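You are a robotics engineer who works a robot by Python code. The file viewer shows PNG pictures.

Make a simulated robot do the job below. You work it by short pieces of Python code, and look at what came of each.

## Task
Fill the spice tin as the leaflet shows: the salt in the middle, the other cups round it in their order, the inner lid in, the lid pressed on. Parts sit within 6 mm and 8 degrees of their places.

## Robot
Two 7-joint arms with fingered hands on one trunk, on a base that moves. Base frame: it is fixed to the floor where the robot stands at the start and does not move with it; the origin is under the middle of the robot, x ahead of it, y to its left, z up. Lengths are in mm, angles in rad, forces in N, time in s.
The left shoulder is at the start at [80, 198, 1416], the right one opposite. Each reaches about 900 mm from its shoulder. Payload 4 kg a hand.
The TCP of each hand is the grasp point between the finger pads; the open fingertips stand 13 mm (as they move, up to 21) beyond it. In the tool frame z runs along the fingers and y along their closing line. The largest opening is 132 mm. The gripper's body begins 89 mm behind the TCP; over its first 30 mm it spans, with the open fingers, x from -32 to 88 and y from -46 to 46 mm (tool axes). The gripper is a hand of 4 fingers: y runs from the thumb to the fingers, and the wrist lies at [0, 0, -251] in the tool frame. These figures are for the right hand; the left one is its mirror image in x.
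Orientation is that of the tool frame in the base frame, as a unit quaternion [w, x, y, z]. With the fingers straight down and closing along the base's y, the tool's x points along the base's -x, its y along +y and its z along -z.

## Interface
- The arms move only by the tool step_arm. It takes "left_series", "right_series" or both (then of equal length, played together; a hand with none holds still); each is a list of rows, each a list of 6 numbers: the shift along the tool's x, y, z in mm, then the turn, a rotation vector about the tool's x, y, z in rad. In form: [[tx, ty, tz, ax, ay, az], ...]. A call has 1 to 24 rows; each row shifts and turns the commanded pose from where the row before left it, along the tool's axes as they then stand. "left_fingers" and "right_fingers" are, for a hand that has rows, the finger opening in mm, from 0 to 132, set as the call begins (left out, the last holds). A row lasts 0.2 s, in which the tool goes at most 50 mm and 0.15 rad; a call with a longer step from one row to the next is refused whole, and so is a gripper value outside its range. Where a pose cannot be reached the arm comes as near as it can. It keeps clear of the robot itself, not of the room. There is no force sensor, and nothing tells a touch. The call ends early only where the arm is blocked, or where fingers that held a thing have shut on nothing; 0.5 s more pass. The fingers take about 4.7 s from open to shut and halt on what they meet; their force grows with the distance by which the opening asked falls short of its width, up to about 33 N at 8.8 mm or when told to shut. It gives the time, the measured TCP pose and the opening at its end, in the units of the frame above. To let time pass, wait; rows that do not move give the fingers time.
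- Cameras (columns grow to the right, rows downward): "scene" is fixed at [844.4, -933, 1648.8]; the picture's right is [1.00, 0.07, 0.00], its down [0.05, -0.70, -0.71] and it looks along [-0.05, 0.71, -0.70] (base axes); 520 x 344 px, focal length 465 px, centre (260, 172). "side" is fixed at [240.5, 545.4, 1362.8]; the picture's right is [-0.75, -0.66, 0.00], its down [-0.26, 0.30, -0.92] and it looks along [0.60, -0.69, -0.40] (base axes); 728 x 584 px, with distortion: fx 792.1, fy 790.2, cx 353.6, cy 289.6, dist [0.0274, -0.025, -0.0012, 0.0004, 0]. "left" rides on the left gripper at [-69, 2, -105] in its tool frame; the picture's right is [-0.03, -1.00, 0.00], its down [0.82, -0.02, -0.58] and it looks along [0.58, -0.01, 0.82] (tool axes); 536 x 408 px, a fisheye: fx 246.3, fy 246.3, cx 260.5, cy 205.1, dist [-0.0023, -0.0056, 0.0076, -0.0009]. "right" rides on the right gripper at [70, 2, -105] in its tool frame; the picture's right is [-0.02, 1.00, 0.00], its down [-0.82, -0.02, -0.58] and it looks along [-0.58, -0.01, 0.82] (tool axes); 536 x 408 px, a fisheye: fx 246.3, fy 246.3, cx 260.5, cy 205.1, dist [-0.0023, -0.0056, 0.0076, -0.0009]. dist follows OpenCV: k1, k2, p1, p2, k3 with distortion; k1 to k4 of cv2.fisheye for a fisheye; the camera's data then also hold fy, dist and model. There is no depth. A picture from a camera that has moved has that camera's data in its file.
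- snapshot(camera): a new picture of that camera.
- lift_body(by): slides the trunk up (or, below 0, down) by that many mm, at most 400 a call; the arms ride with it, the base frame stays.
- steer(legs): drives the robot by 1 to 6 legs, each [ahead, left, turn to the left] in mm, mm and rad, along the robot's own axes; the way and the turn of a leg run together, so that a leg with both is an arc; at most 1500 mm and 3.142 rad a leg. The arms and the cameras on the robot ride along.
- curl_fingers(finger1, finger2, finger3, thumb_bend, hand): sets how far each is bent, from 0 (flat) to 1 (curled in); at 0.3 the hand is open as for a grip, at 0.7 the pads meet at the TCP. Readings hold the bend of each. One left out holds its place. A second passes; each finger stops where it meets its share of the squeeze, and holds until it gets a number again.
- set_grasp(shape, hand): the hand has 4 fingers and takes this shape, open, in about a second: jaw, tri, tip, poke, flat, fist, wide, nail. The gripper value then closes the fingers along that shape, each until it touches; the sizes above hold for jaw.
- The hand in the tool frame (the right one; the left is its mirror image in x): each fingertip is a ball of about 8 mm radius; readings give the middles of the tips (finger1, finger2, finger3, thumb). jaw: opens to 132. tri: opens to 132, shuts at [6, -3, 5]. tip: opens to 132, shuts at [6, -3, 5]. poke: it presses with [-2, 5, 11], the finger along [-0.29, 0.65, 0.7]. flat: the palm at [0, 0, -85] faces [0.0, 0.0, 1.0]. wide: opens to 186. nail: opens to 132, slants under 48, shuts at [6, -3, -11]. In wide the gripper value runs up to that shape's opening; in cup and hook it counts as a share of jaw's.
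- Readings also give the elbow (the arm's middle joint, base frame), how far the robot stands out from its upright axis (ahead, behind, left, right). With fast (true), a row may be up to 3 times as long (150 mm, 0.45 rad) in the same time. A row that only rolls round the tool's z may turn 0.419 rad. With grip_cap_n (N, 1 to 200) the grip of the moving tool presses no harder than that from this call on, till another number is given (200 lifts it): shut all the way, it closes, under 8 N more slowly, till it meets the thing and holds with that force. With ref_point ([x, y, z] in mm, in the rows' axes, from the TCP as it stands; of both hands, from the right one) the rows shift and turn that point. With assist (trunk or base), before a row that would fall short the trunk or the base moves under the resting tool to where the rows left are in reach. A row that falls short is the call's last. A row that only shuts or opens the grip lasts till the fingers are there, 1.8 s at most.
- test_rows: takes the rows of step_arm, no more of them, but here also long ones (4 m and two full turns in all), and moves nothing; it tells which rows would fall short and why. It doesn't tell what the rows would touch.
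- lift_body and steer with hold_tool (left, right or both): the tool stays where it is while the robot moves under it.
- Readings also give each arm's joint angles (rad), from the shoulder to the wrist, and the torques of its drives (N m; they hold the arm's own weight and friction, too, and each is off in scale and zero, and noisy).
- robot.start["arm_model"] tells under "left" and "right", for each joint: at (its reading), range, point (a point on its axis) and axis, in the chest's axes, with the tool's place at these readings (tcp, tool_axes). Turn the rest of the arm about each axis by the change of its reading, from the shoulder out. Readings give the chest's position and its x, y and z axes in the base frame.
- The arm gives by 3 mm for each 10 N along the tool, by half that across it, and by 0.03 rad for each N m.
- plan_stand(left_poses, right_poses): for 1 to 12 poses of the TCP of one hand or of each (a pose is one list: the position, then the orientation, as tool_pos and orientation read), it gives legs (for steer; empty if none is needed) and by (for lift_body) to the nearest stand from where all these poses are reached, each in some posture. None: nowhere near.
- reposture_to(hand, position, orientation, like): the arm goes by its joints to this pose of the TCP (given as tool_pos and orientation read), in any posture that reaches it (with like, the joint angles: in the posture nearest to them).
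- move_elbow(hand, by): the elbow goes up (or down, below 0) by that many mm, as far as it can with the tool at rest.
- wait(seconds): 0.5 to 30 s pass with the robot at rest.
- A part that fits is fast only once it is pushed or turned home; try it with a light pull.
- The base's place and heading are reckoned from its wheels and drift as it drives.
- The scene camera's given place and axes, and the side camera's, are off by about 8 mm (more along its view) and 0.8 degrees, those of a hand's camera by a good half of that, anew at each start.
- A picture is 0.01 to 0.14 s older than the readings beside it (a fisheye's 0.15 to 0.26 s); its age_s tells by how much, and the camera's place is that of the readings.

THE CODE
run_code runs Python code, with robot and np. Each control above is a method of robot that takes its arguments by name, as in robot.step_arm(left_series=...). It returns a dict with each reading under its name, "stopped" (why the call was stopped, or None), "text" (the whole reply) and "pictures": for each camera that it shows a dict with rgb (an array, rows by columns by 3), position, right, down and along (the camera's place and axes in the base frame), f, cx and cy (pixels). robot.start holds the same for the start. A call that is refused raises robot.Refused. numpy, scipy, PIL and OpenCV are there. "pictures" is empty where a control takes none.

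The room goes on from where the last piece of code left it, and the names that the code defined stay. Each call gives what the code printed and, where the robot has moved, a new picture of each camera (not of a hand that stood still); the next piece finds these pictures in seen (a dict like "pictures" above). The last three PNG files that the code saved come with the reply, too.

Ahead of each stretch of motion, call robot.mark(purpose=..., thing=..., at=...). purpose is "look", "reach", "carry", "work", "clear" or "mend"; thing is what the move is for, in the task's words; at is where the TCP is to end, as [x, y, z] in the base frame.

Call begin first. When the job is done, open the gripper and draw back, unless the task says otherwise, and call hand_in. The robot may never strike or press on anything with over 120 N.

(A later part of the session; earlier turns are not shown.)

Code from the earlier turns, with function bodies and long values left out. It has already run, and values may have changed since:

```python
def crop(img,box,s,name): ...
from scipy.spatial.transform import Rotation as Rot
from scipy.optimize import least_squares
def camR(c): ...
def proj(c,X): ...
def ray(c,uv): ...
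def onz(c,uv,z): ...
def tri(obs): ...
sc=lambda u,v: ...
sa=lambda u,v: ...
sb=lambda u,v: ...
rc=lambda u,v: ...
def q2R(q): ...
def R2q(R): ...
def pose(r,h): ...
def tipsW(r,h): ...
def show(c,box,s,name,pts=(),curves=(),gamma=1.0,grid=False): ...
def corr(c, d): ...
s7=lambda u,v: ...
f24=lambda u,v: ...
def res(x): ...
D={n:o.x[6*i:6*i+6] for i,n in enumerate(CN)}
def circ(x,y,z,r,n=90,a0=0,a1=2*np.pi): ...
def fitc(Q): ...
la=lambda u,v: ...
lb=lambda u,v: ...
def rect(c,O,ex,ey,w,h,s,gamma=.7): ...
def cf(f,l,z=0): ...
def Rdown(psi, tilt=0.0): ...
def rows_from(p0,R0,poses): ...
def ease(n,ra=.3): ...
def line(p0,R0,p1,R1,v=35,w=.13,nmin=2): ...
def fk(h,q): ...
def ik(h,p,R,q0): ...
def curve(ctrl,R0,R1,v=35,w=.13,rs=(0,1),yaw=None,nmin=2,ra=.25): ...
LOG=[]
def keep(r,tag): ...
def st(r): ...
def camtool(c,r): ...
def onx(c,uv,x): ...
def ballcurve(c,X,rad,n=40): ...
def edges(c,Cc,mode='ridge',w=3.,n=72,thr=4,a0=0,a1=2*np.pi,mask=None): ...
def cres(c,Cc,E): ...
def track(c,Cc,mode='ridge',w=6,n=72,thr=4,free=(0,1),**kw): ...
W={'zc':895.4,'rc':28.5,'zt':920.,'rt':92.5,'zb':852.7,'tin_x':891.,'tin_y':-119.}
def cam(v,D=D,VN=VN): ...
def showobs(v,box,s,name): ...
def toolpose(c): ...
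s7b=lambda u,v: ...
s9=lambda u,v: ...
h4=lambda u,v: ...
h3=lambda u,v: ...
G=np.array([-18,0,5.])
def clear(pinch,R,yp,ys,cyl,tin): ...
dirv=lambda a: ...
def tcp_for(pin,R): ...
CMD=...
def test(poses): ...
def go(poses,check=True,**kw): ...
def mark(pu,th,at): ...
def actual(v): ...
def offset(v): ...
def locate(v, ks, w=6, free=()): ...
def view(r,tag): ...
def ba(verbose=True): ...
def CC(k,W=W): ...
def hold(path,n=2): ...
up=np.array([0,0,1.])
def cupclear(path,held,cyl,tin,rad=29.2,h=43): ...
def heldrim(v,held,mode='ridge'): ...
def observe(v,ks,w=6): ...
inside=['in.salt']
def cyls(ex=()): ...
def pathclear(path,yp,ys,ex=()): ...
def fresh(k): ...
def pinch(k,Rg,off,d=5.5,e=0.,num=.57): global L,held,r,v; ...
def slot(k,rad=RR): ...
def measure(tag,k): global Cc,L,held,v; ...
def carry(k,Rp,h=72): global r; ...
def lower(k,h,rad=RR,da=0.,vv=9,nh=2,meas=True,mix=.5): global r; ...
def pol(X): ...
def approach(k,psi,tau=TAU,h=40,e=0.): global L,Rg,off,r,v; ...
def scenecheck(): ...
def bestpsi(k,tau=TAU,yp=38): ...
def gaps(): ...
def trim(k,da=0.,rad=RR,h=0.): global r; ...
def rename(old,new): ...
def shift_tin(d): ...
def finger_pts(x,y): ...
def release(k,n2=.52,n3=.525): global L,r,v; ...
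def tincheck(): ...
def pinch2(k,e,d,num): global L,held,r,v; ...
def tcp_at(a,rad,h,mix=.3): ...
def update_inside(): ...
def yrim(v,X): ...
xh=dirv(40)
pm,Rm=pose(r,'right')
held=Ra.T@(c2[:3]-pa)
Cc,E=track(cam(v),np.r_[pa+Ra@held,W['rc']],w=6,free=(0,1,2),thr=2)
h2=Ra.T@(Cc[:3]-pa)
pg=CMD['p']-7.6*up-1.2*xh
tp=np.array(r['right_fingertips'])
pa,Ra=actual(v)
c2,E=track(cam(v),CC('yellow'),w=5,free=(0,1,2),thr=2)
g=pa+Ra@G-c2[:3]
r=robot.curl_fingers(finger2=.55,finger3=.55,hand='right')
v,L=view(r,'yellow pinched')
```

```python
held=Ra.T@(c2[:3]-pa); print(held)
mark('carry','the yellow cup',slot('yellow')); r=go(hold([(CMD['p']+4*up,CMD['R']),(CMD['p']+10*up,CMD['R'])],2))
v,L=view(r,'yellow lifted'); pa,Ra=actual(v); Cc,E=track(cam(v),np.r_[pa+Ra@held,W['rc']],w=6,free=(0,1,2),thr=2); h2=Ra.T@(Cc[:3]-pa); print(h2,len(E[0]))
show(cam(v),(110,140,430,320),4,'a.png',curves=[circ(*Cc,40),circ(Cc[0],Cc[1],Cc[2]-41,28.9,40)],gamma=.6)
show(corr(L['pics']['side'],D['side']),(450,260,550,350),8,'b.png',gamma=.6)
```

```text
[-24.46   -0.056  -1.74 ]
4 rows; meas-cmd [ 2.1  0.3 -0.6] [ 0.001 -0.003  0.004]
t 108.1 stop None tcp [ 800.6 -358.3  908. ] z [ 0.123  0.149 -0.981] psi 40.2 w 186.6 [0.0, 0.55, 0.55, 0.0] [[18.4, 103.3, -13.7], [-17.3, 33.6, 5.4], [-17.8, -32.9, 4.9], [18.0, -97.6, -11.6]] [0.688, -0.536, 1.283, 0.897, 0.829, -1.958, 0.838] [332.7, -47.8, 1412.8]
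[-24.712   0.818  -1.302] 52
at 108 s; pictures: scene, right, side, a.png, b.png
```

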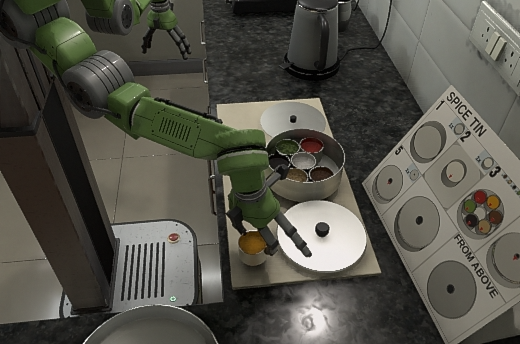

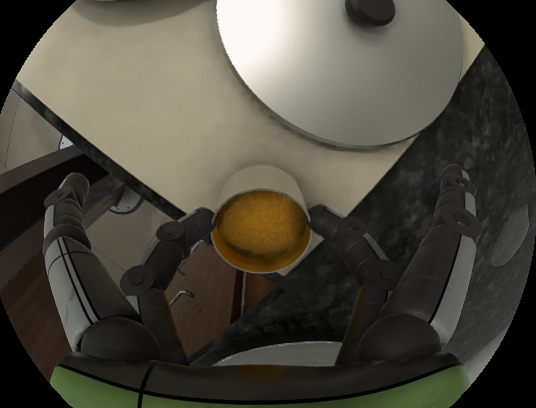

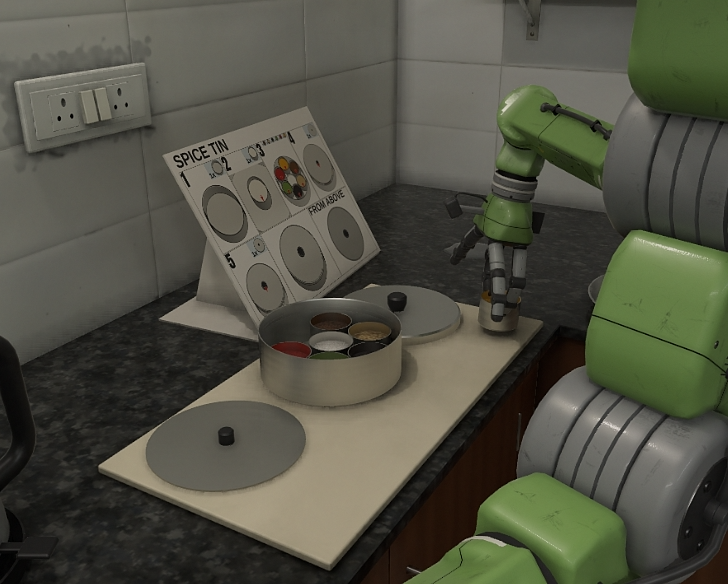

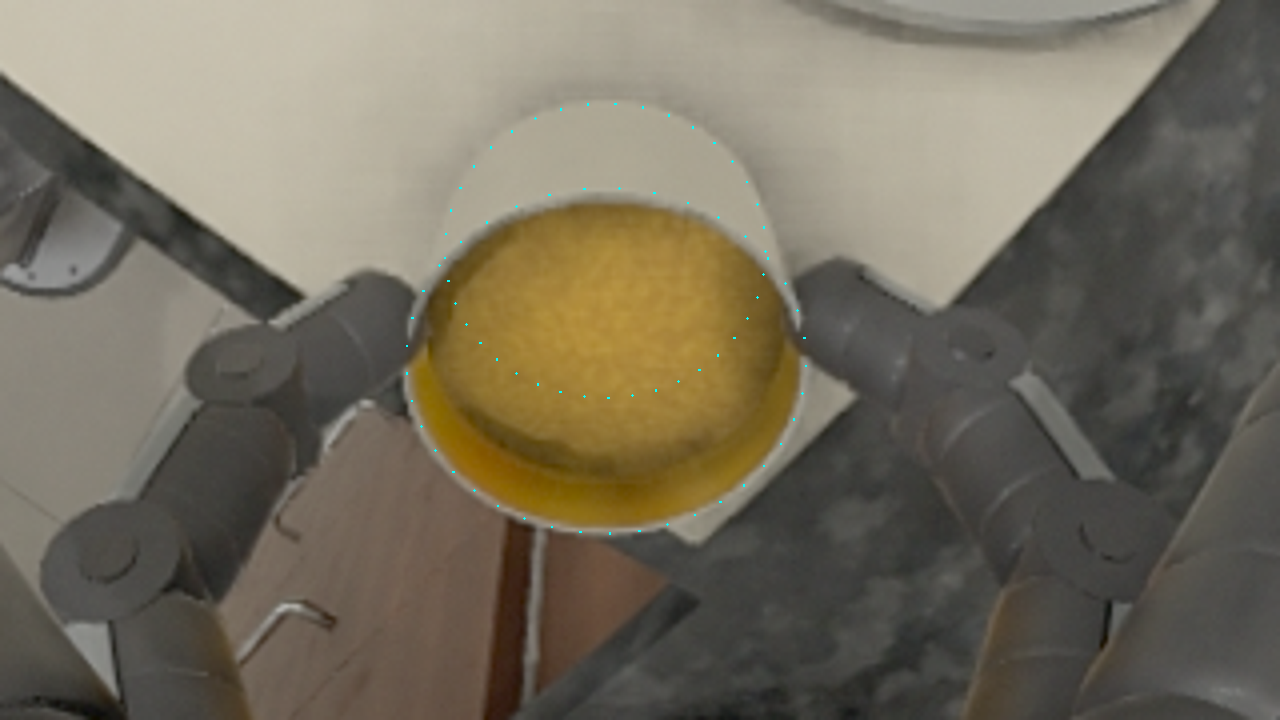

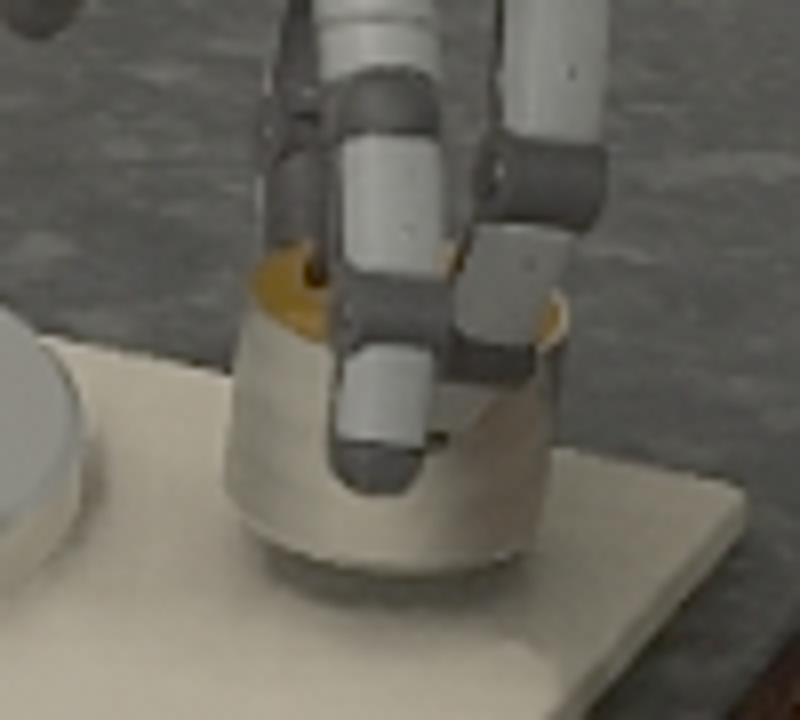

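```python
def circ3(X,Rr,rad,a): return X+np.c_[rad*np.cos(a),rad*np.sin(a),0*a]@Rr.T
def ypose(v,X0_,rad=27.7):
    c=dict(cam(v)); a=c['rgb'].astype(float); g=255-np.clip((a[...,0]-a[...,2])/(a[...,0]+8)*255,0,255); c['rgb']=np.dstack([g]*3)
    an,uv,nn=edges(c,np.r_[X0_,rad],'up',w=7,n=90,thr=20)
    d=ray(c,uv)
    def f(x):
        nz=Rot.from_rotvec([x[3],x[4],0]).apply([0,0,1]); t=((x[:3]-c['position'])@nz)/(d@nz)
        return np.linalg.norm(c['position']+d*t[:,None]-x[:3],axis=1)-rad
    o=least_squares(f,np.r_[X0_,0,0],loss='cauchy',f_scale=.2,x_scale=[1,1,1,.02,.02]); x=o.x; nz=Rot.from_rotvec([x[3],x[4],0]).apply([0,0,1])
    pa,Ra=actual(v); nt=Ra.T@nz
    print(v,'in tool',(Ra.T@(x[:3]-pa)).round(1),'axis in tool: tilt %.1f side %.1f'%(np.degrees(np.arctan2(nt[0],-nt[2])),np.degrees(nt[1])),'n',(abs(o.fun)<.4).sum(),'world n',nz)
    return x[:3],nz
for i in (-2,-1):
    vv_='h%d'%(len(LOG)+i); pa,Ra=actual(vv_); ypose(vv_,pa+Ra@held)
r=robot.wait(seconds=1.); st(r); v,L=view(r,'yellow held'); pa,Ra=actual(v); X,nz=ypose(v,pa+Ra@held)
show(cam(v),(110,140,430,320),4,'a.png',gamma=.6)
show(corr(L['pics']['side'],D['side']),(450,260,550,350),8,'b.png',gamma=.6)
```

```text
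h51 in tool [-24.6   0.3  -2.1] axis in tool: tilt 11.2 side 0.3 n 89 world n [ 0.004 -0.001  1.   ]
h52 in tool [-25.1   0.7  -1.8] axis in tool: tilt 8.3 side -0.0 n 88 world n [-0.032 -0.036  0.999]
t 109.1 stop None tcp [ 800.4 -358.4  907.8] z [ 0.123  0.149 -0.981] psi 40.2 w 186.6 [0.0, 0.55, 0.55, 0.0] [[18.4, 103.3, -13.7], [-17.3, 33.6, 5.4], [-17.8, -32.9, 4.9], [18.0, -97.6, -11.6]] [0.688, -0.536, 1.283, 0.897, 0.829, -1.958, 0.838] [332.6, -47.9, 1412.8]
h53 in tool [-25.    0.7  -1.9] axis in tool: tilt 8.3 side 0.0 n 88 world n [-0.031 -0.037  0.999]
at 109 s; pictures: scene, side, a.png, b.png
```

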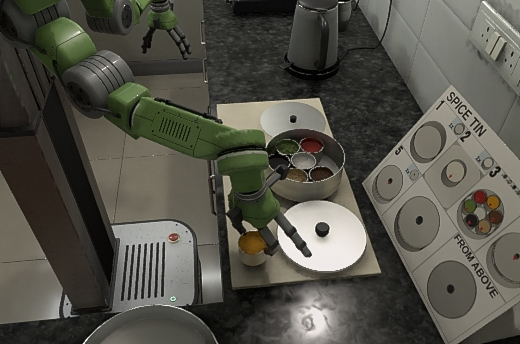

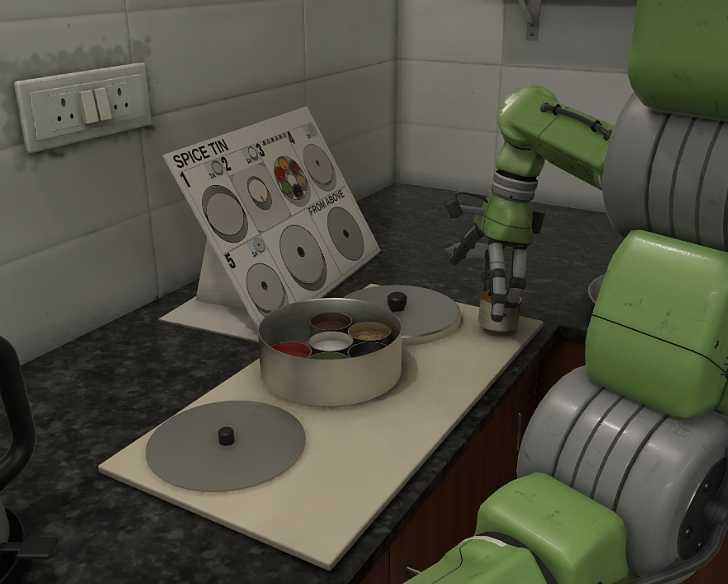

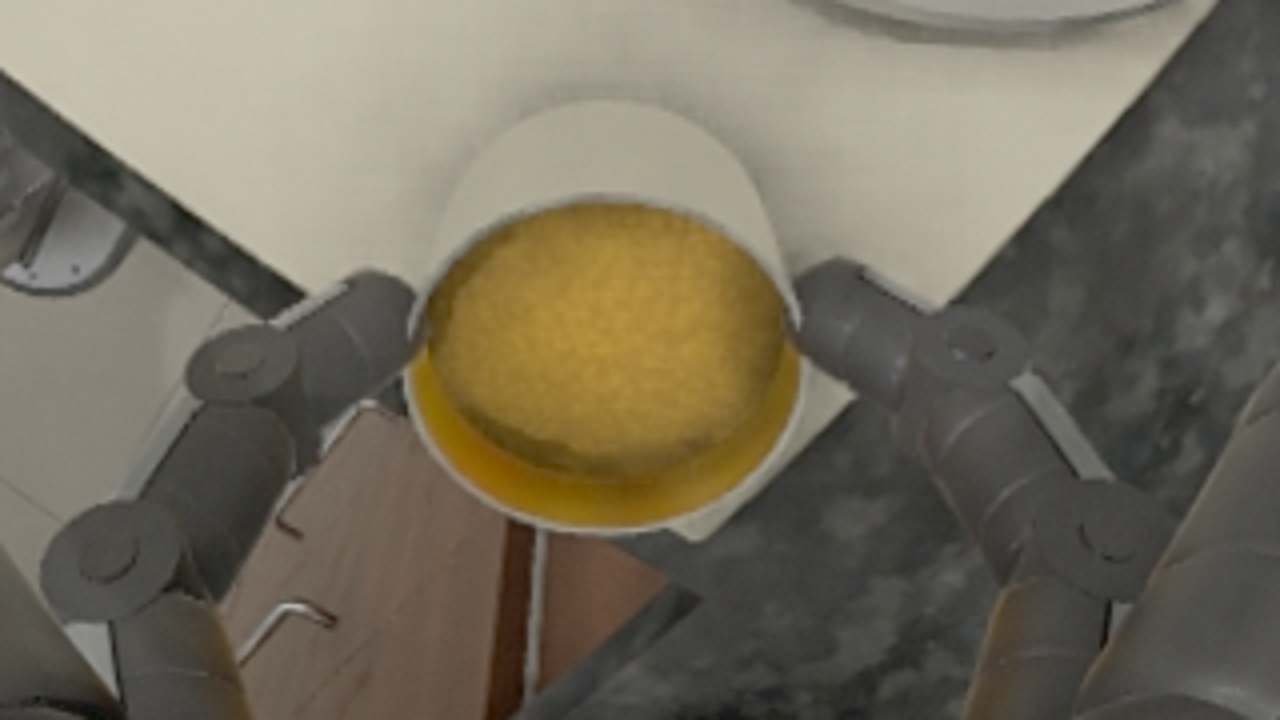

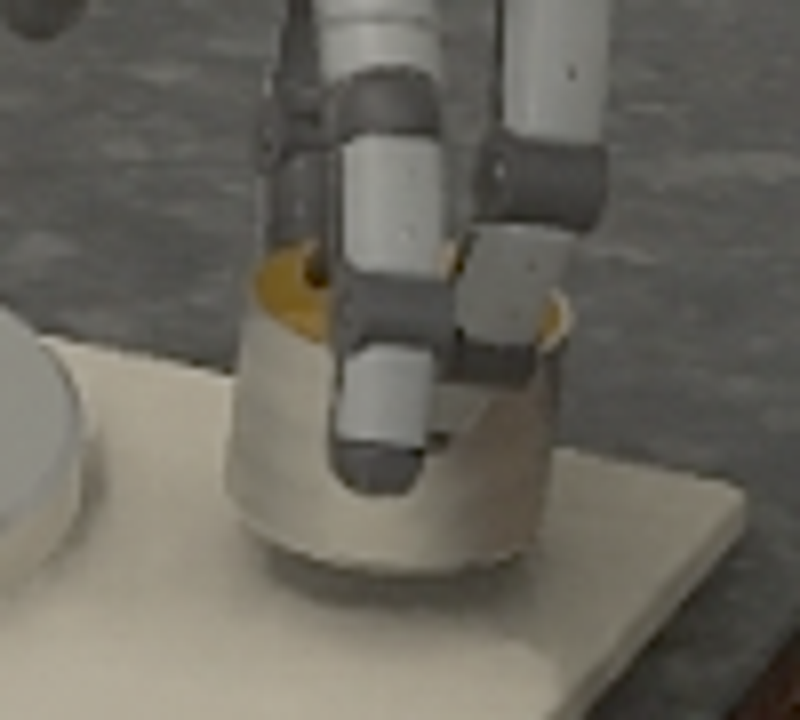

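```python
held=Ra.T@(X-pa)
for j in inside: W[j+'_x']+=.6; W[j+'_y']+=.3
carry('yellow',Rdown(1.8,9)); pa,Ra=actual(v); X,nz=ypose(v,Cc[:3]); print('top',pol(X),'bottom',pol(X-42*nz))
```

```text
[99.0, 99.0, 99.0, 99.0, 99.0, 99.0, 89.2, 67.0, 48.5, 39.5, 38.8, 38.0, 38.0, 40.9, 37.0, 25.3, 12.8, 8.4] [99.0, 99.0, 99.0, 99.0, 99.0, 99.0, 99.0, 88.4, 74.5, 68.9, 72.9, 68.3, 66.2, 66.3, 65.0, 56.1, 44.0, 39.6]
20 rows; meas-cmd [ 0.6 -1.8  1.1] [-0.002 -0.     0.005]
t 113.2 stop None tcp [ 966.8 -107.9  973.7] z [ 0.153  0.034 -0.988] psi 2.1 w 186.6 [0.0, 0.55, 0.55, 0.0] [[18.4, 103.3, -13.7], [-17.3, 33.6, 5.4], [-17.8, -32.9, 4.9], [18.0, -97.6, -11.6]] [-0.028, 0.075, 1.166, 0.44, 0.581, -1.843, 2.15] [333.3, -46.9, 1412.7]
h54 tin [1.8 1.  1.9] n86
VN [ 0.634  1.86   1.804  0.004  0.    -0.001] rms 0.25
pinch [ 950.1 -111.7  963.8] off [ 0.4 -1.8 -1.1] rot [-0.001 -0.004  0.004]
held rim [ 942.  -114.3  968.6] pred [ 942.4 -114.2  969.5] 51 in tool [-25.6   0.7  -1.1]
held r 58.9 a 360.0 to go [  1.3   2.2 -70. ]
in.salt r 3.8 a 194.7 [-2.8 -1.4] 14
in.brown r 60.3 a 302.6 [-0.3  1.2] 26
in.tan r 57.4 a 242.0 [2.1 2.2] 44
in.black r 60.0 a 178.2 [1.5 1.2] 58
in.green r 59.1 a 119.5 [1.6 0. ] 47
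in.red r 60.0 a 61.2 [ 0.2 -0.6] 32
h54 in tool [-25.2   0.9  -1.7] axis in tool: tilt 8.1 side 0.2 n 85 world n [-0.019 -0.005  1.   ]
top r 59.1 a 359.8 bottom r 60.0 a 359.9
at 113 s; pictures: scene, right, side, a.png
```

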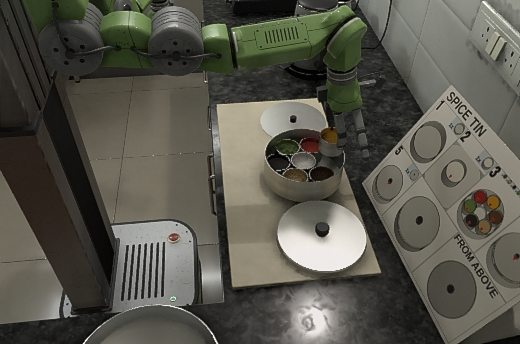

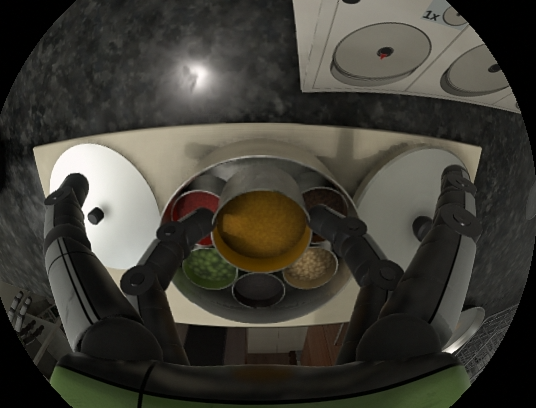

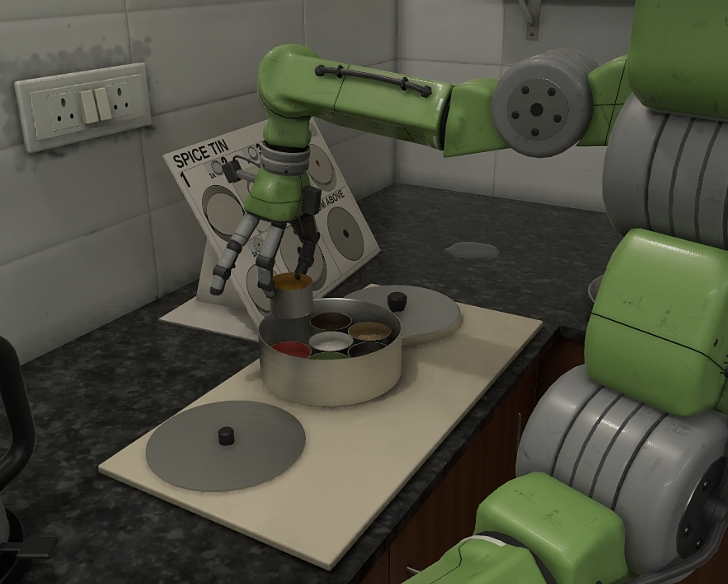

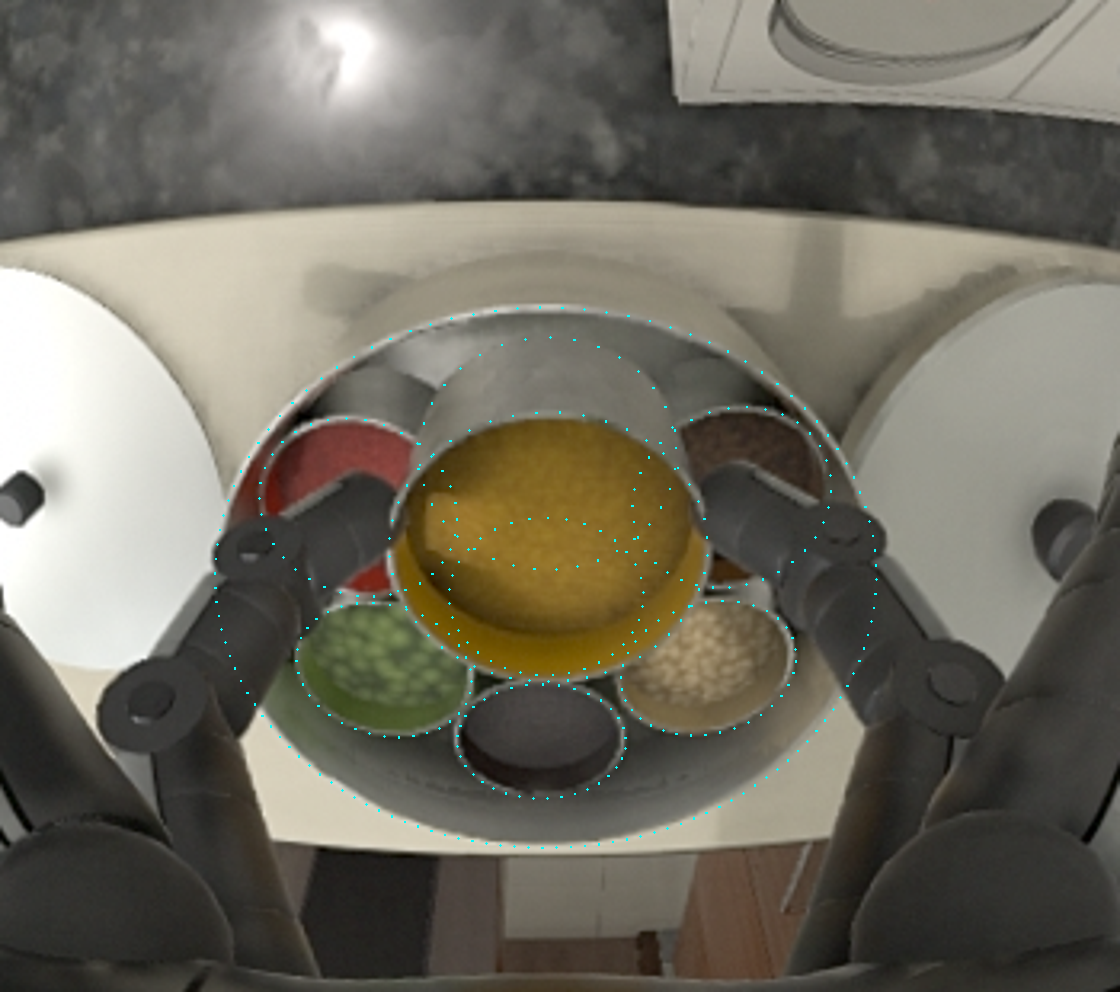

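```python
def ymeas(newview=None):
    global v,L,Cc,held
    if newview: v,L=view(r,newview)
    locate(v,['tin']+inside,w=4); offset(v); pa,Ra=actual(v); X,nz=ypose(v,pa+Ra@held); held=Ra.T@(X-pa)
    print('top',pol(X),'bottom',pol(X-42*nz),'h',round(X[2]-W['zc']-3,1))
    Cc=np.r_[(X-21*nz)[:2],X[2],W['rc']]; g=gaps()
    show(cam(v),(90,100,440,370),3.2,'a.png',curves=[circ(*X,W['rc'],40),circ(*CC('tin'),120)]+[circ(*CC(j),36) for j in inside],gamma=.7); return g
ymeas()
OM=np.array([0,-.8,0.])
lower('yellow',48,rad=60.2,mix=.3,meas=False); ymeas('yellow h48')
```

```text
h54 tin [1.8 1.  1.9] n86; in.salt [62.4 12.9 73.4] n20 X; in.brown [0.8 1.8 0.2] n26; in.tan [-0.5  1.  -2.5] n56; in.black [ 1.   1.7 -0.5] n57; in.green [-0.4  1.4 -1.8] n52; in.red [ 0.7  1.  -0.9] n33
VN [-0.183  2.163  0.094  0.004  0.005 -0.002] rms 0.53
pinch [ 950.5 -111.5  965.5] off [ 0.9 -1.7  0.6] rot [-0.005 -0.005  0.007]
h54 in tool [-25.2   0.9  -1.7] axis in tool: tilt 8.1 side 0.1 n 86 world n [-0.019 -0.     1.   ]
top r 59.6 a 359.9 bottom r 60.4 a 359.8 h 72.3
gaps {'in.salt': 2.7, 'in.brown': 0.7, 'in.tan': 45.5, 'in.black': 63.6, 'in.green': 46.5, 'in.red': 3.8, 'wall': 2.7}
6 rows; meas-cmd [ 0.7 -0.3 -0.4] [-0.002 -0.     0.007]
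t 114.6 stop None tcp [ 967.  -104.6  948.1] z [ 0.153  0.034 -0.988] psi 2.2 w 186.6 [0.0, 0.55, 0.55, 0.0] [[18.4, 103.3, -13.7], [-17.3, 33.6, 5.4], [-17.8, -32.9, 4.9], [18.0, -97.6, -11.6]] [-0.033, 0.086, 1.105, 0.438, 0.546, -1.772, 2.124] [333.4, -46.8, 1412.6]
h55 tin [-1.4  0.2 -0.7] n79; in.salt [-3.8  0.6 -3.6] n10 X; in.brown [-2.2  0.7 -0.5] n38; in.tan [-3.4 -0.  -1.9] n67; in.black [-2.3  0.7 -0.4] n52; in.green [-3.4  0.5 -1.6] n69; in.red [-2.3  0.1 -1. ] n34
VN [-0.255 -0.998 -1.282  0.002  0.005 -0.001] rms 0.39
pinch [ 951.3 -107.6  941.7] off [1.6 0.4 1. ] rot [-0.006 -0.001  0.008]
h55 in tool [-25.3   0.9  -1.7] axis in tool: tilt 8.3 side -0.2 n 85 world n [-0.014  0.006  1.   ]
top r 61.2 a 3.3 bottom r 61.7 a 3.0 h 48.5
gaps {'in.salt': 4.1, 'in.brown': 4.5, 'in.tan': 48.5, 'in.black': 65.0, 'in.green': 46.0, 'in.red': 1.5, 'wall': 1.3}
at 115 s; pictures: scene, right, side, a.png
```

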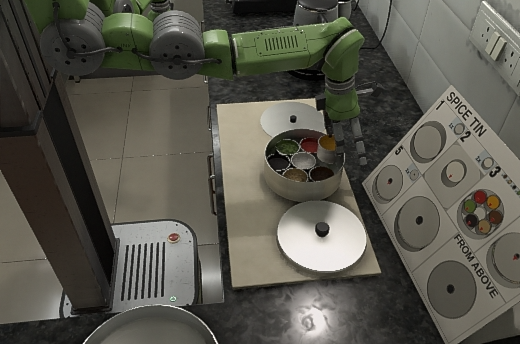

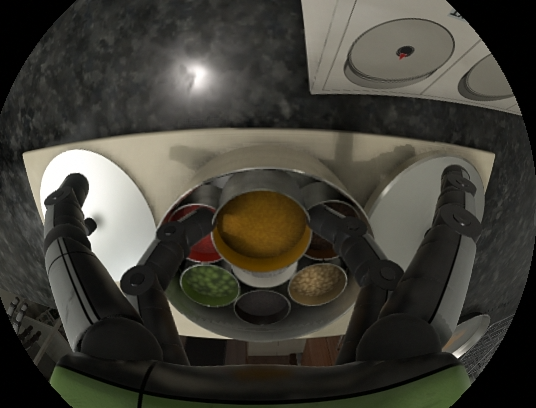

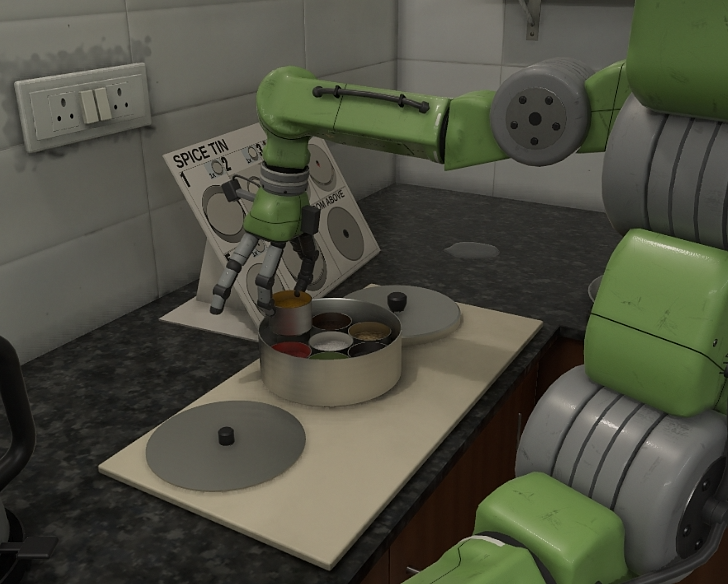

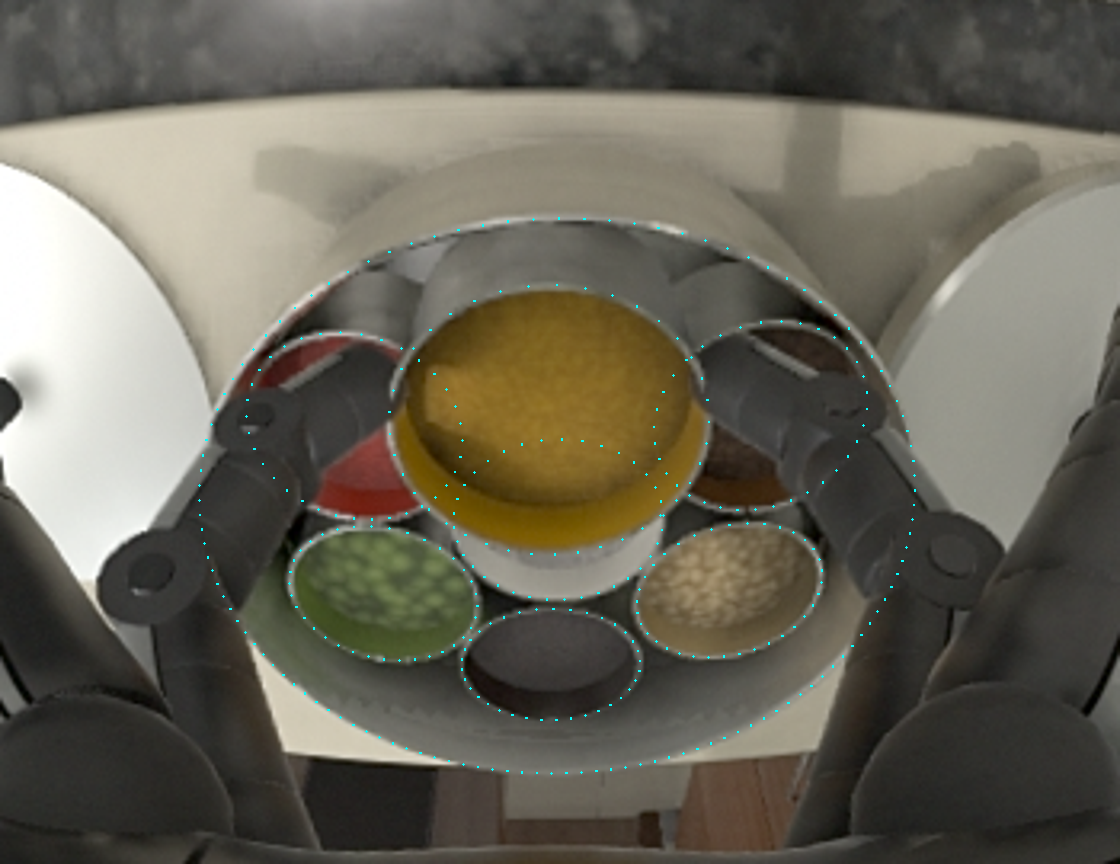

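```python
pa,Ra=actual(v); of=pa+Ra@G-(CMD['p']+CMD['R']@G)
ctrl=[CMD['p'],tcp_at(1.8,60.2,44,.25),tcp_at(1.8,60.2,32,.25),tcp_at(1.8,60.0,16,.25)]
mark('carry','the yellow cup',ctrl[-1]-16*up); r=go(hold(curve(ctrl,CMD['R'],CMD['R'],v=8))); ymeas('yellow h16')
```

```text
7 rows; meas-cmd [-1.7 -0.6  0.6] [-0.002 -0.     0.007]
t 116.2 stop None tcp [ 963.9 -106.4  916.8] z [ 0.153  0.034 -0.988] psi 2.2 w 186.6 [0.0, 0.55, 0.55, 0.0] [[18.4, 103.3, -13.7], [-17.3, 33.6, 5.4], [-17.8, -32.9, 4.9], [18.0, -97.6, -11.6]] [-0.03, 0.098, 1.026, 0.435, 0.504, -1.677, 2.079] [333.4, -46.9, 1412.7]
h56 tin [-0.5  1.1 -0.8] n66; in.salt [1.6 2.2 5.8] n19 X; in.brown [-1.1  1.3 -0.3] n29; in.tan [-2.   1.  -1.3] n70; in.black [-1.4  1.5 -0.5] n59; in.green [-2.5  1.4 -1.5] n67; in.red [-1.4  1.2 -0.9] n32
VN [ 0.694 -0.222 -0.509  0.     0.003 -0.002] rms 0.39
pinch [ 948.6 -110.7  908.5] off [-0.5 -1.2  0.1] rot [-0.007 -0.001  0.009]
h56 in tool [-25.4   0.9  -1.6] axis in tool: tilt 8.5 side -0.1 n 87 world n [-0.01   0.007  1.   ]
top r 57.7 a 1.0 bottom r 58.1 a 0.7 h 15.3
gaps {'in.salt': 0.6, 'in.brown': 0.7, 'in.tan': 44.3, 'in.black': 61.6, 'in.green': 44.2, 'in.red': 1.9, 'wall': 4.8}
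at 116 s; pictures: scene, right, side, a.png
```

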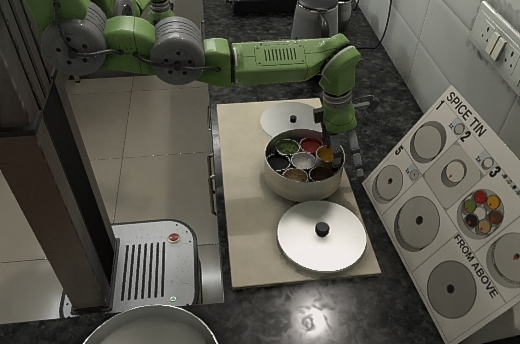

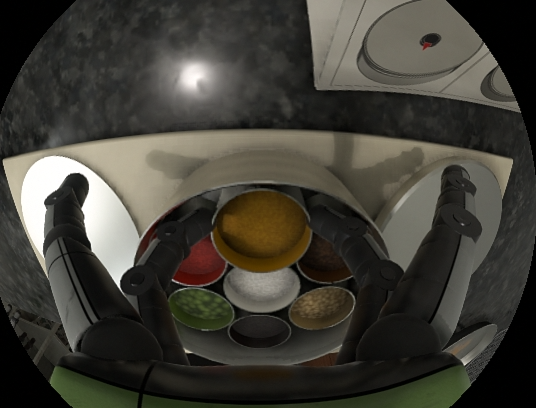

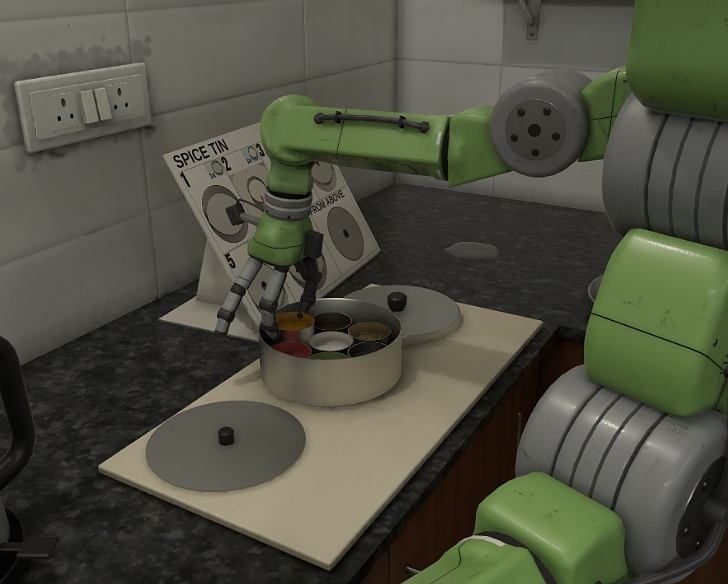

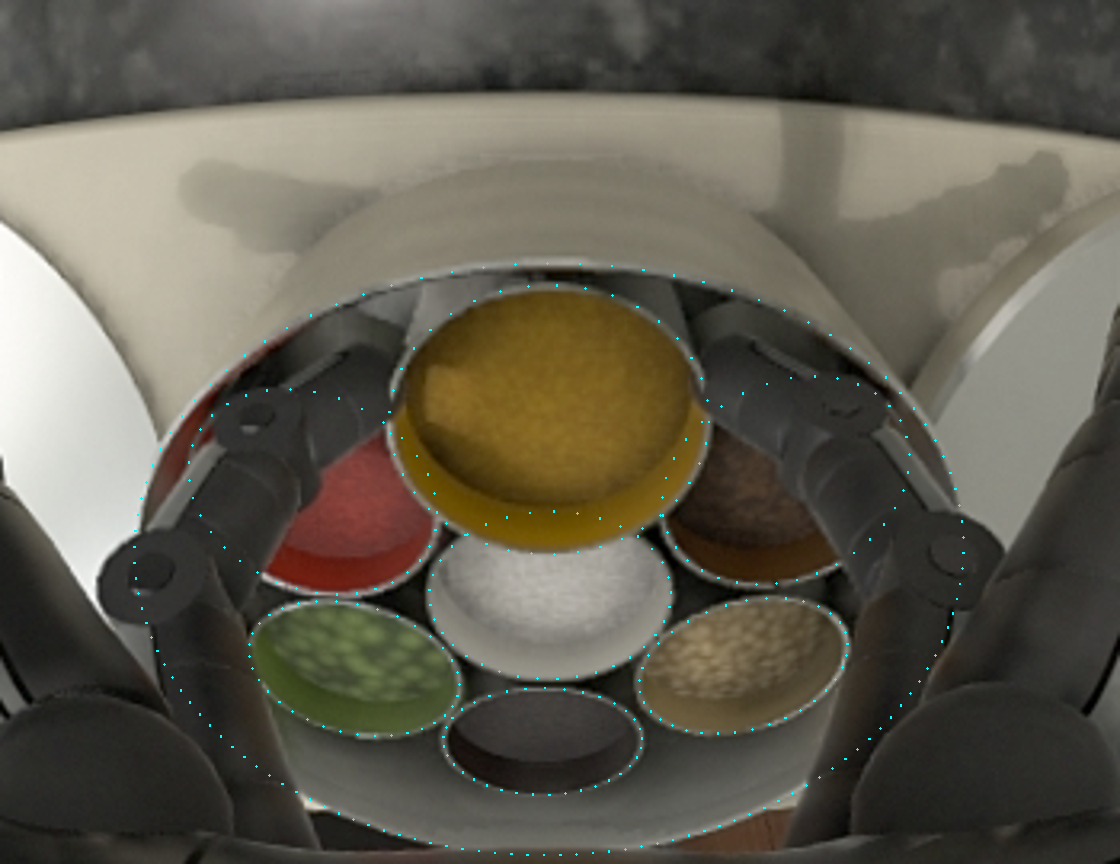

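```python
pa,Ra=actual(v); of=pa+Ra@G-(CMD['p']+CMD['R']@G)
ctrl=[CMD['p'],tcp_at(1.8,59.5,10,.25),tcp_at(1.8,59.5,0,.25)]
mark('carry','the yellow cup',ctrl[-1]); r=go(hold(curve(ctrl,CMD['R'],CMD['R'],v=7))); ymeas('yellow down')
```

```text
5 rows; meas-cmd [-1.5 -0.4  0.2] [-0.002 -0.     0.007]
t 117.3 stop None tcp [ 965.4 -105.   901.1] z [ 0.153  0.034 -0.988] psi 2.2 w 186.6 [0.0, 0.55, 0.55, 0.0] [[18.4, 103.3, -13.7], [-17.3, 33.6, 5.4], [-17.8, -32.9, 4.9], [18.0, -97.6, -11.6]] [-0.035, 0.124, 0.976, 0.422, 0.485, -1.63, 2.063] [333.3, -46.8, 1412.7]
h57 tin [-0.4  1.  -0.3] n26; in.salt [2.4 2.3 5.5] n22; in.brown [-1.3  1.2 -0.5] n40; in.tan [-2.4  0.9 -1.5] n53; in.black [-1.1  1.6 -0.3] n59; in.green [-2.4  1.4 -1.3] n55; in.red [0.5 1.2 1.1] n46
VN [ 0.705 -0.298  0.212  0.     0.004 -0.002] rms 0.77
pinch [ 949.9 -108.2  893.2] off [-0.4  0.1  0.1] rot [-0.004 -0.001  0.008]
h57 in tool [-25.1   0.8  -2.1] axis in tool: tilt 7.0 side -0.1 n 67 world n [-0.034 -0.001  0.999]
top r 59.8 a 3.1 bottom r 61.2 a 2.9 h 0.5
gaps {'in.salt': 3.2, 'in.brown': 3.9, 'in.tan': 47.6, 'in.black': 64.1, 'in.green': 45.2, 'in.red': 1.2, 'wall': 2.2}
at 117 s; pictures: scene, right, side, a.png
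```

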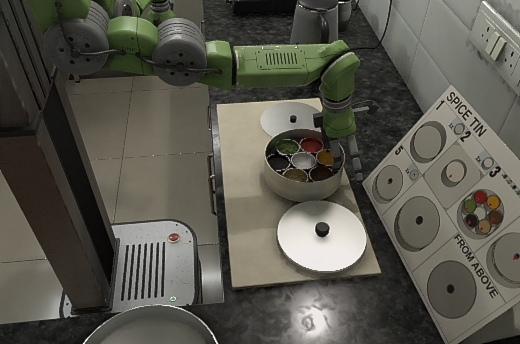

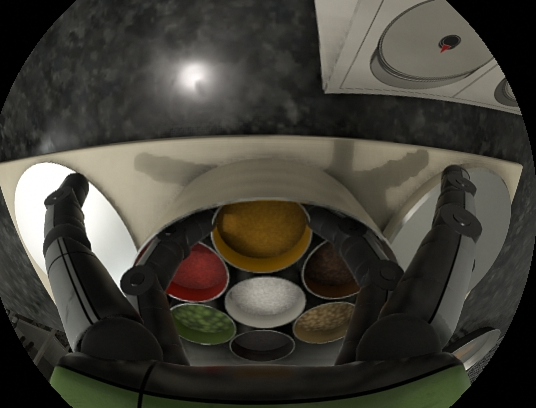

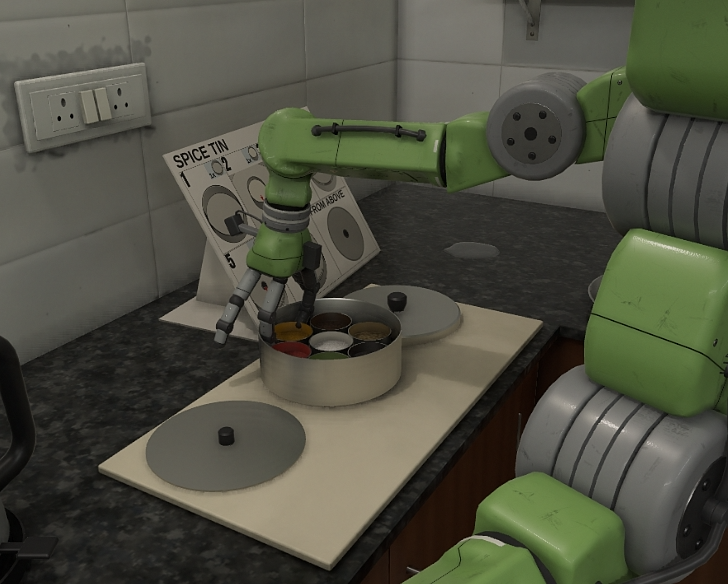

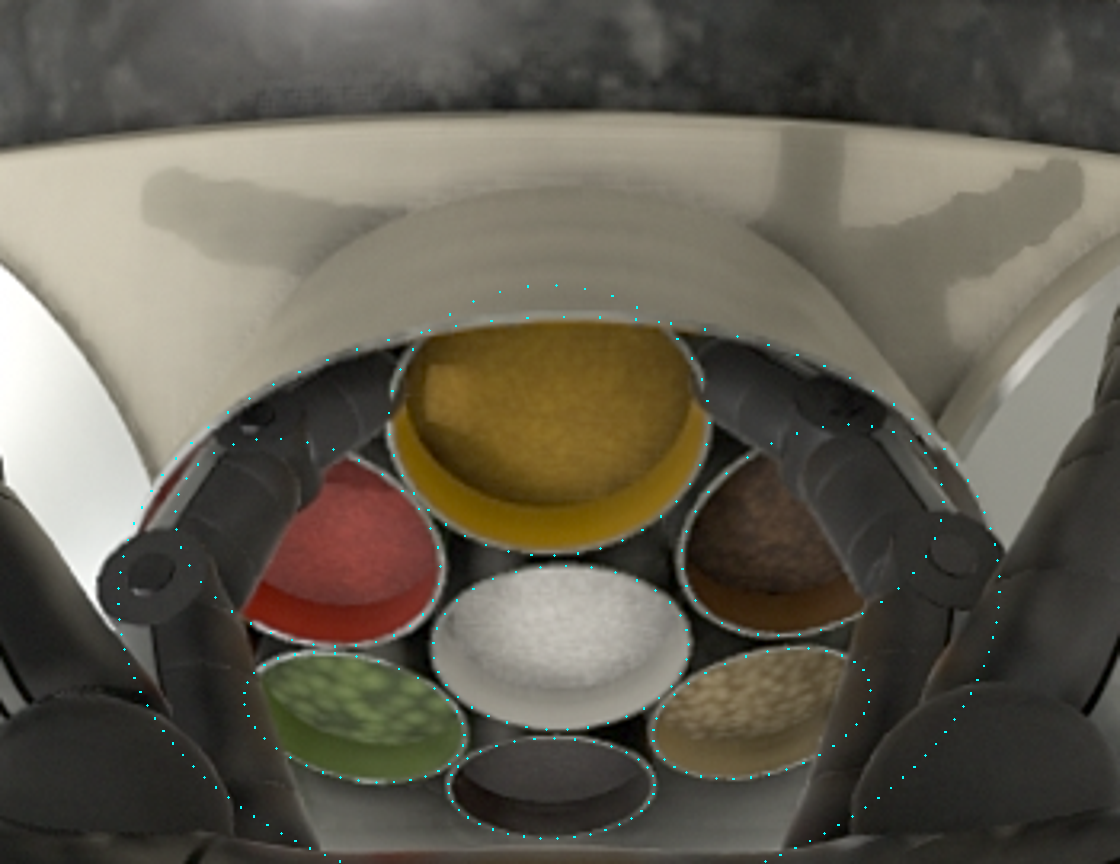

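```python
release('yellow',.52,.52)
show(cam(v),(110,140,430,320),4,'b.png',gamma=.5)
```

```text
t 118.7 stop None tcp [ 965.9 -105.   901.1] z [ 0.153  0.034 -0.988] psi 2.2 w 186.6 [0.0, 0.53, 0.56, 0.0] [[18.4, 103.3, -13.7], [-17.9, 37.5, 5.0], [-17.9, -31.7, 5.6], [18.0, -97.6, -11.6]] [-0.033, 0.126, 0.974, 0.421, 0.485, -1.63, 2.061] [333.5, -46.6, 1412.7]
h58 tin [ 0.2  0.5 -1.2] n31; in.salt [2.3 1.7 4.7] n24; in.brown [-1.2  0.5 -1.1] n41; in.tan [-1.9  0.6 -1.9] n51; in.black [-0.4  1.3 -0.5] n62; in.green [-1.4  1.  -1.4] n58; in.red [-0.5  1.  -0.5] n39; in.yellow [-1.3  1.1 -1.4] n53
in.salt [ 878.8 -125.6]
in.brown [ 925.  -170.3]
in.tan [ 864.6 -181.9]
in.black [ 822.5 -135.4]
in.green [843.4 -79.9]
in.red [901.2 -67.3]
in.yellow [ 941.8 -110.2]
VN [ 0.507  0.862 -0.699  0.001 -0.    -0.001] rms 0.42
pinch [ 949.7 -107.6  894.4] off [-0.6  0.8  1.3] rot [-0.    -0.001  0.005]
in.salt r 5.3 a 171.4
in.brown r 60.6 a 301.3
in.tan r 59.8 a 239.9
in.black r 62.5 a 178.3
in.green r 61.1 a 120.9
in.red r 60.6 a 62.7
in.yellow r 59.6 a 3.9
scene tin [-0.1  0.3] 133
side tin [-0.6  1.5] 75
at 119 s; pictures: scene, side, a.png, b.png
```

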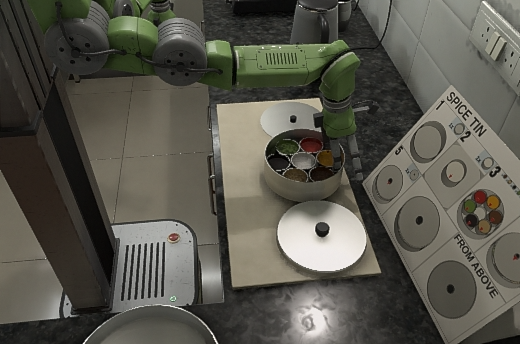

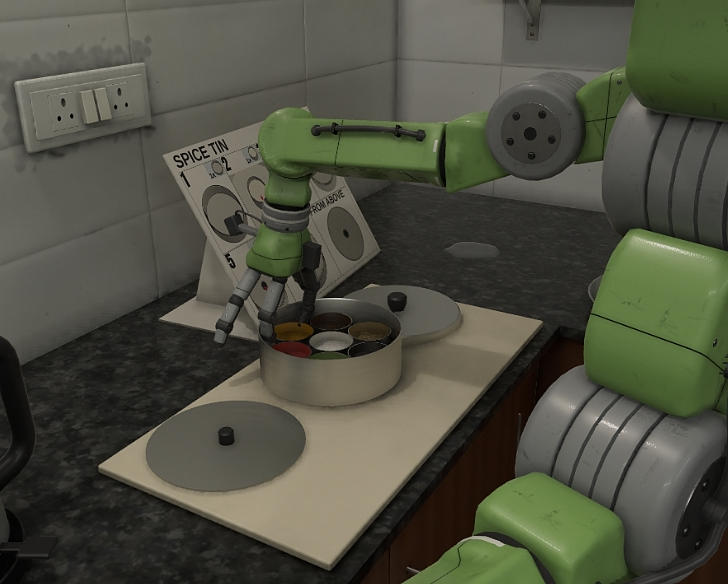

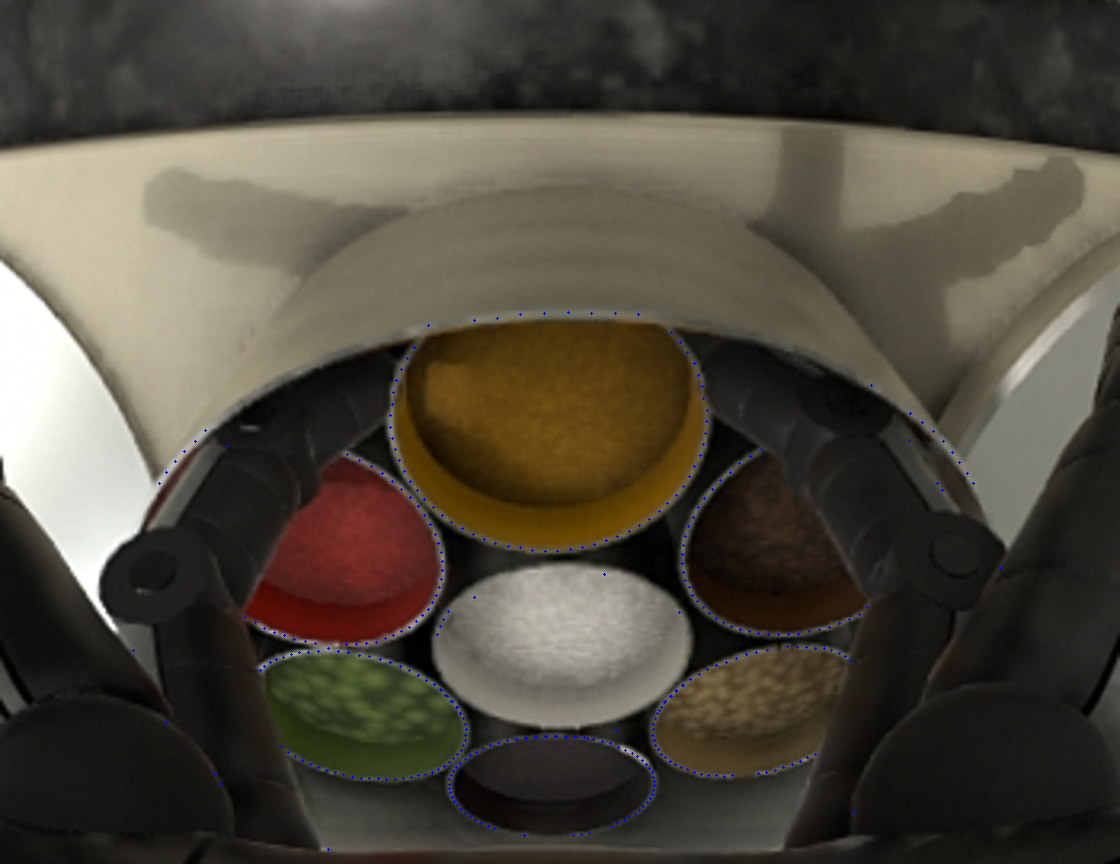

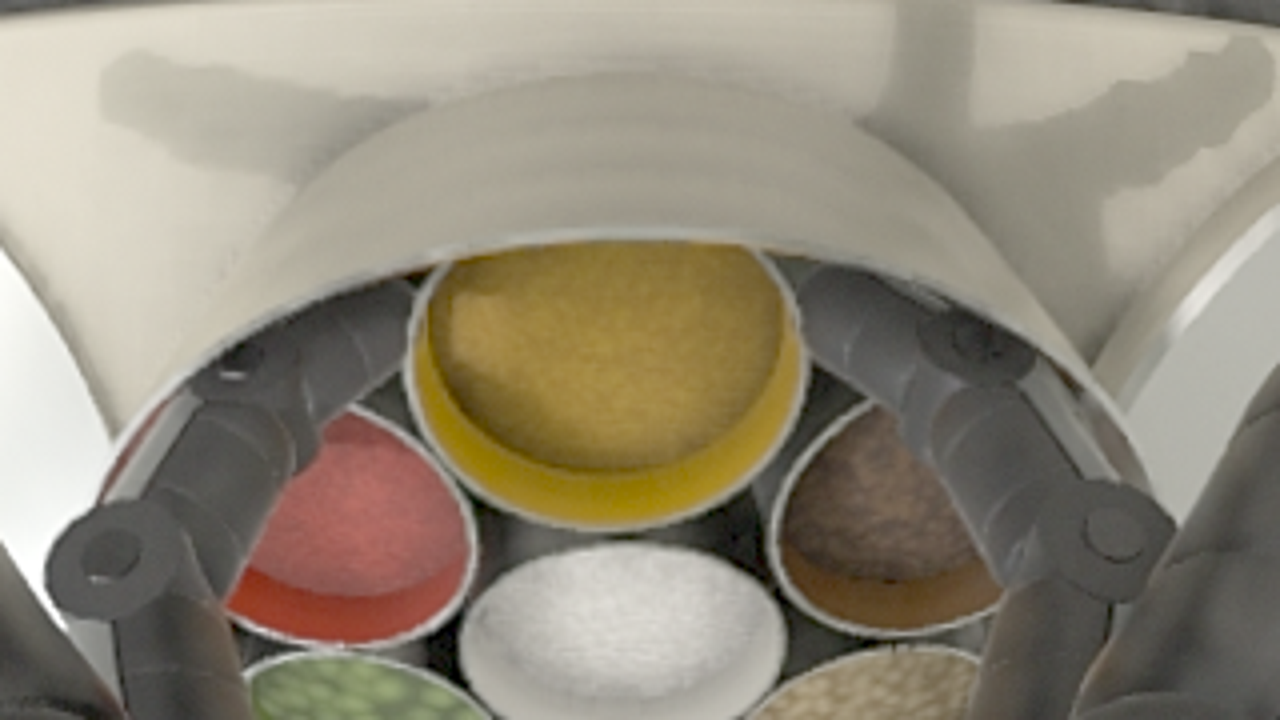

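```python
W['in.salt_x'],W['in.salt_y']=883.5,-125.7
r=robot.wait(seconds=.7); st(r); v,L=view(r,'yellow released 2')
locate(v,['tin'],free=inside[1:],w=5); offset(v)
for j in inside: print(j,pol(CC(j)))
tincheck(); show(cam(v),(110,140,430,370),4,'b.png',gamma=.5)
```

```text
t 119.4 stop None tcp [ 965.4 -104.6  901.1] z [ 0.153  0.034 -0.988] psi 2.2 w 186.6 [0.0, 0.53, 0.52, 0.0] [[18.4, 103.3, -13.7], [-17.9, 37.5, 5.0], [-17.9, -38.0, 6.3], [18.0, -97.6, -11.6]] [-0.033, 0.126, 0.974, 0.422, 0.485, -1.63, 2.059] [333.0, -47.1, 1412.7]
h59 tin [-1.1  1.4 -0.5] n31; in.brown [-0.5  1.4  0.8] n46; in.tan [-2.1  0.8 -0.6] n53; in.black [-0.7  1.3  0.7] n57; in.green [-1.6  1.3 -0.1] n59; in.red [-0.5  1.3  0.7] n41; in.yellow [-1.  -1.1 -0.2] n52
in.brown [ 924.7 -170.6]
in.tan [ 864.  -182.2]
in.black [ 821.6 -135.8]
in.green [842.8 -80. ]
in.red [900.9 -67.3]
in.yellow [ 941.8 -112.6]
VN [ 1.278 -0.584 -0.33  -0.     0.001 -0.001] rms 0.24
pinch [ 949.3 -109.   894. ] off [-1.  -0.7  0.8] rot [-0.003  0.003  0.006]
in.salt r 0.7 a 191.3
in.brown r 60.7 a 301.0
in.tan r 60.3 a 239.5
in.black r 63.4 a 178.5
in.green r 61.4 a 121.4
in.red r 60.5 a 63.0
in.yellow r 59.1 a 1.6
scene tin [-0.1  0.3] 133
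side tin [-0.7  1.5] 75
at 119 s; pictures: scene, side, b.png
```

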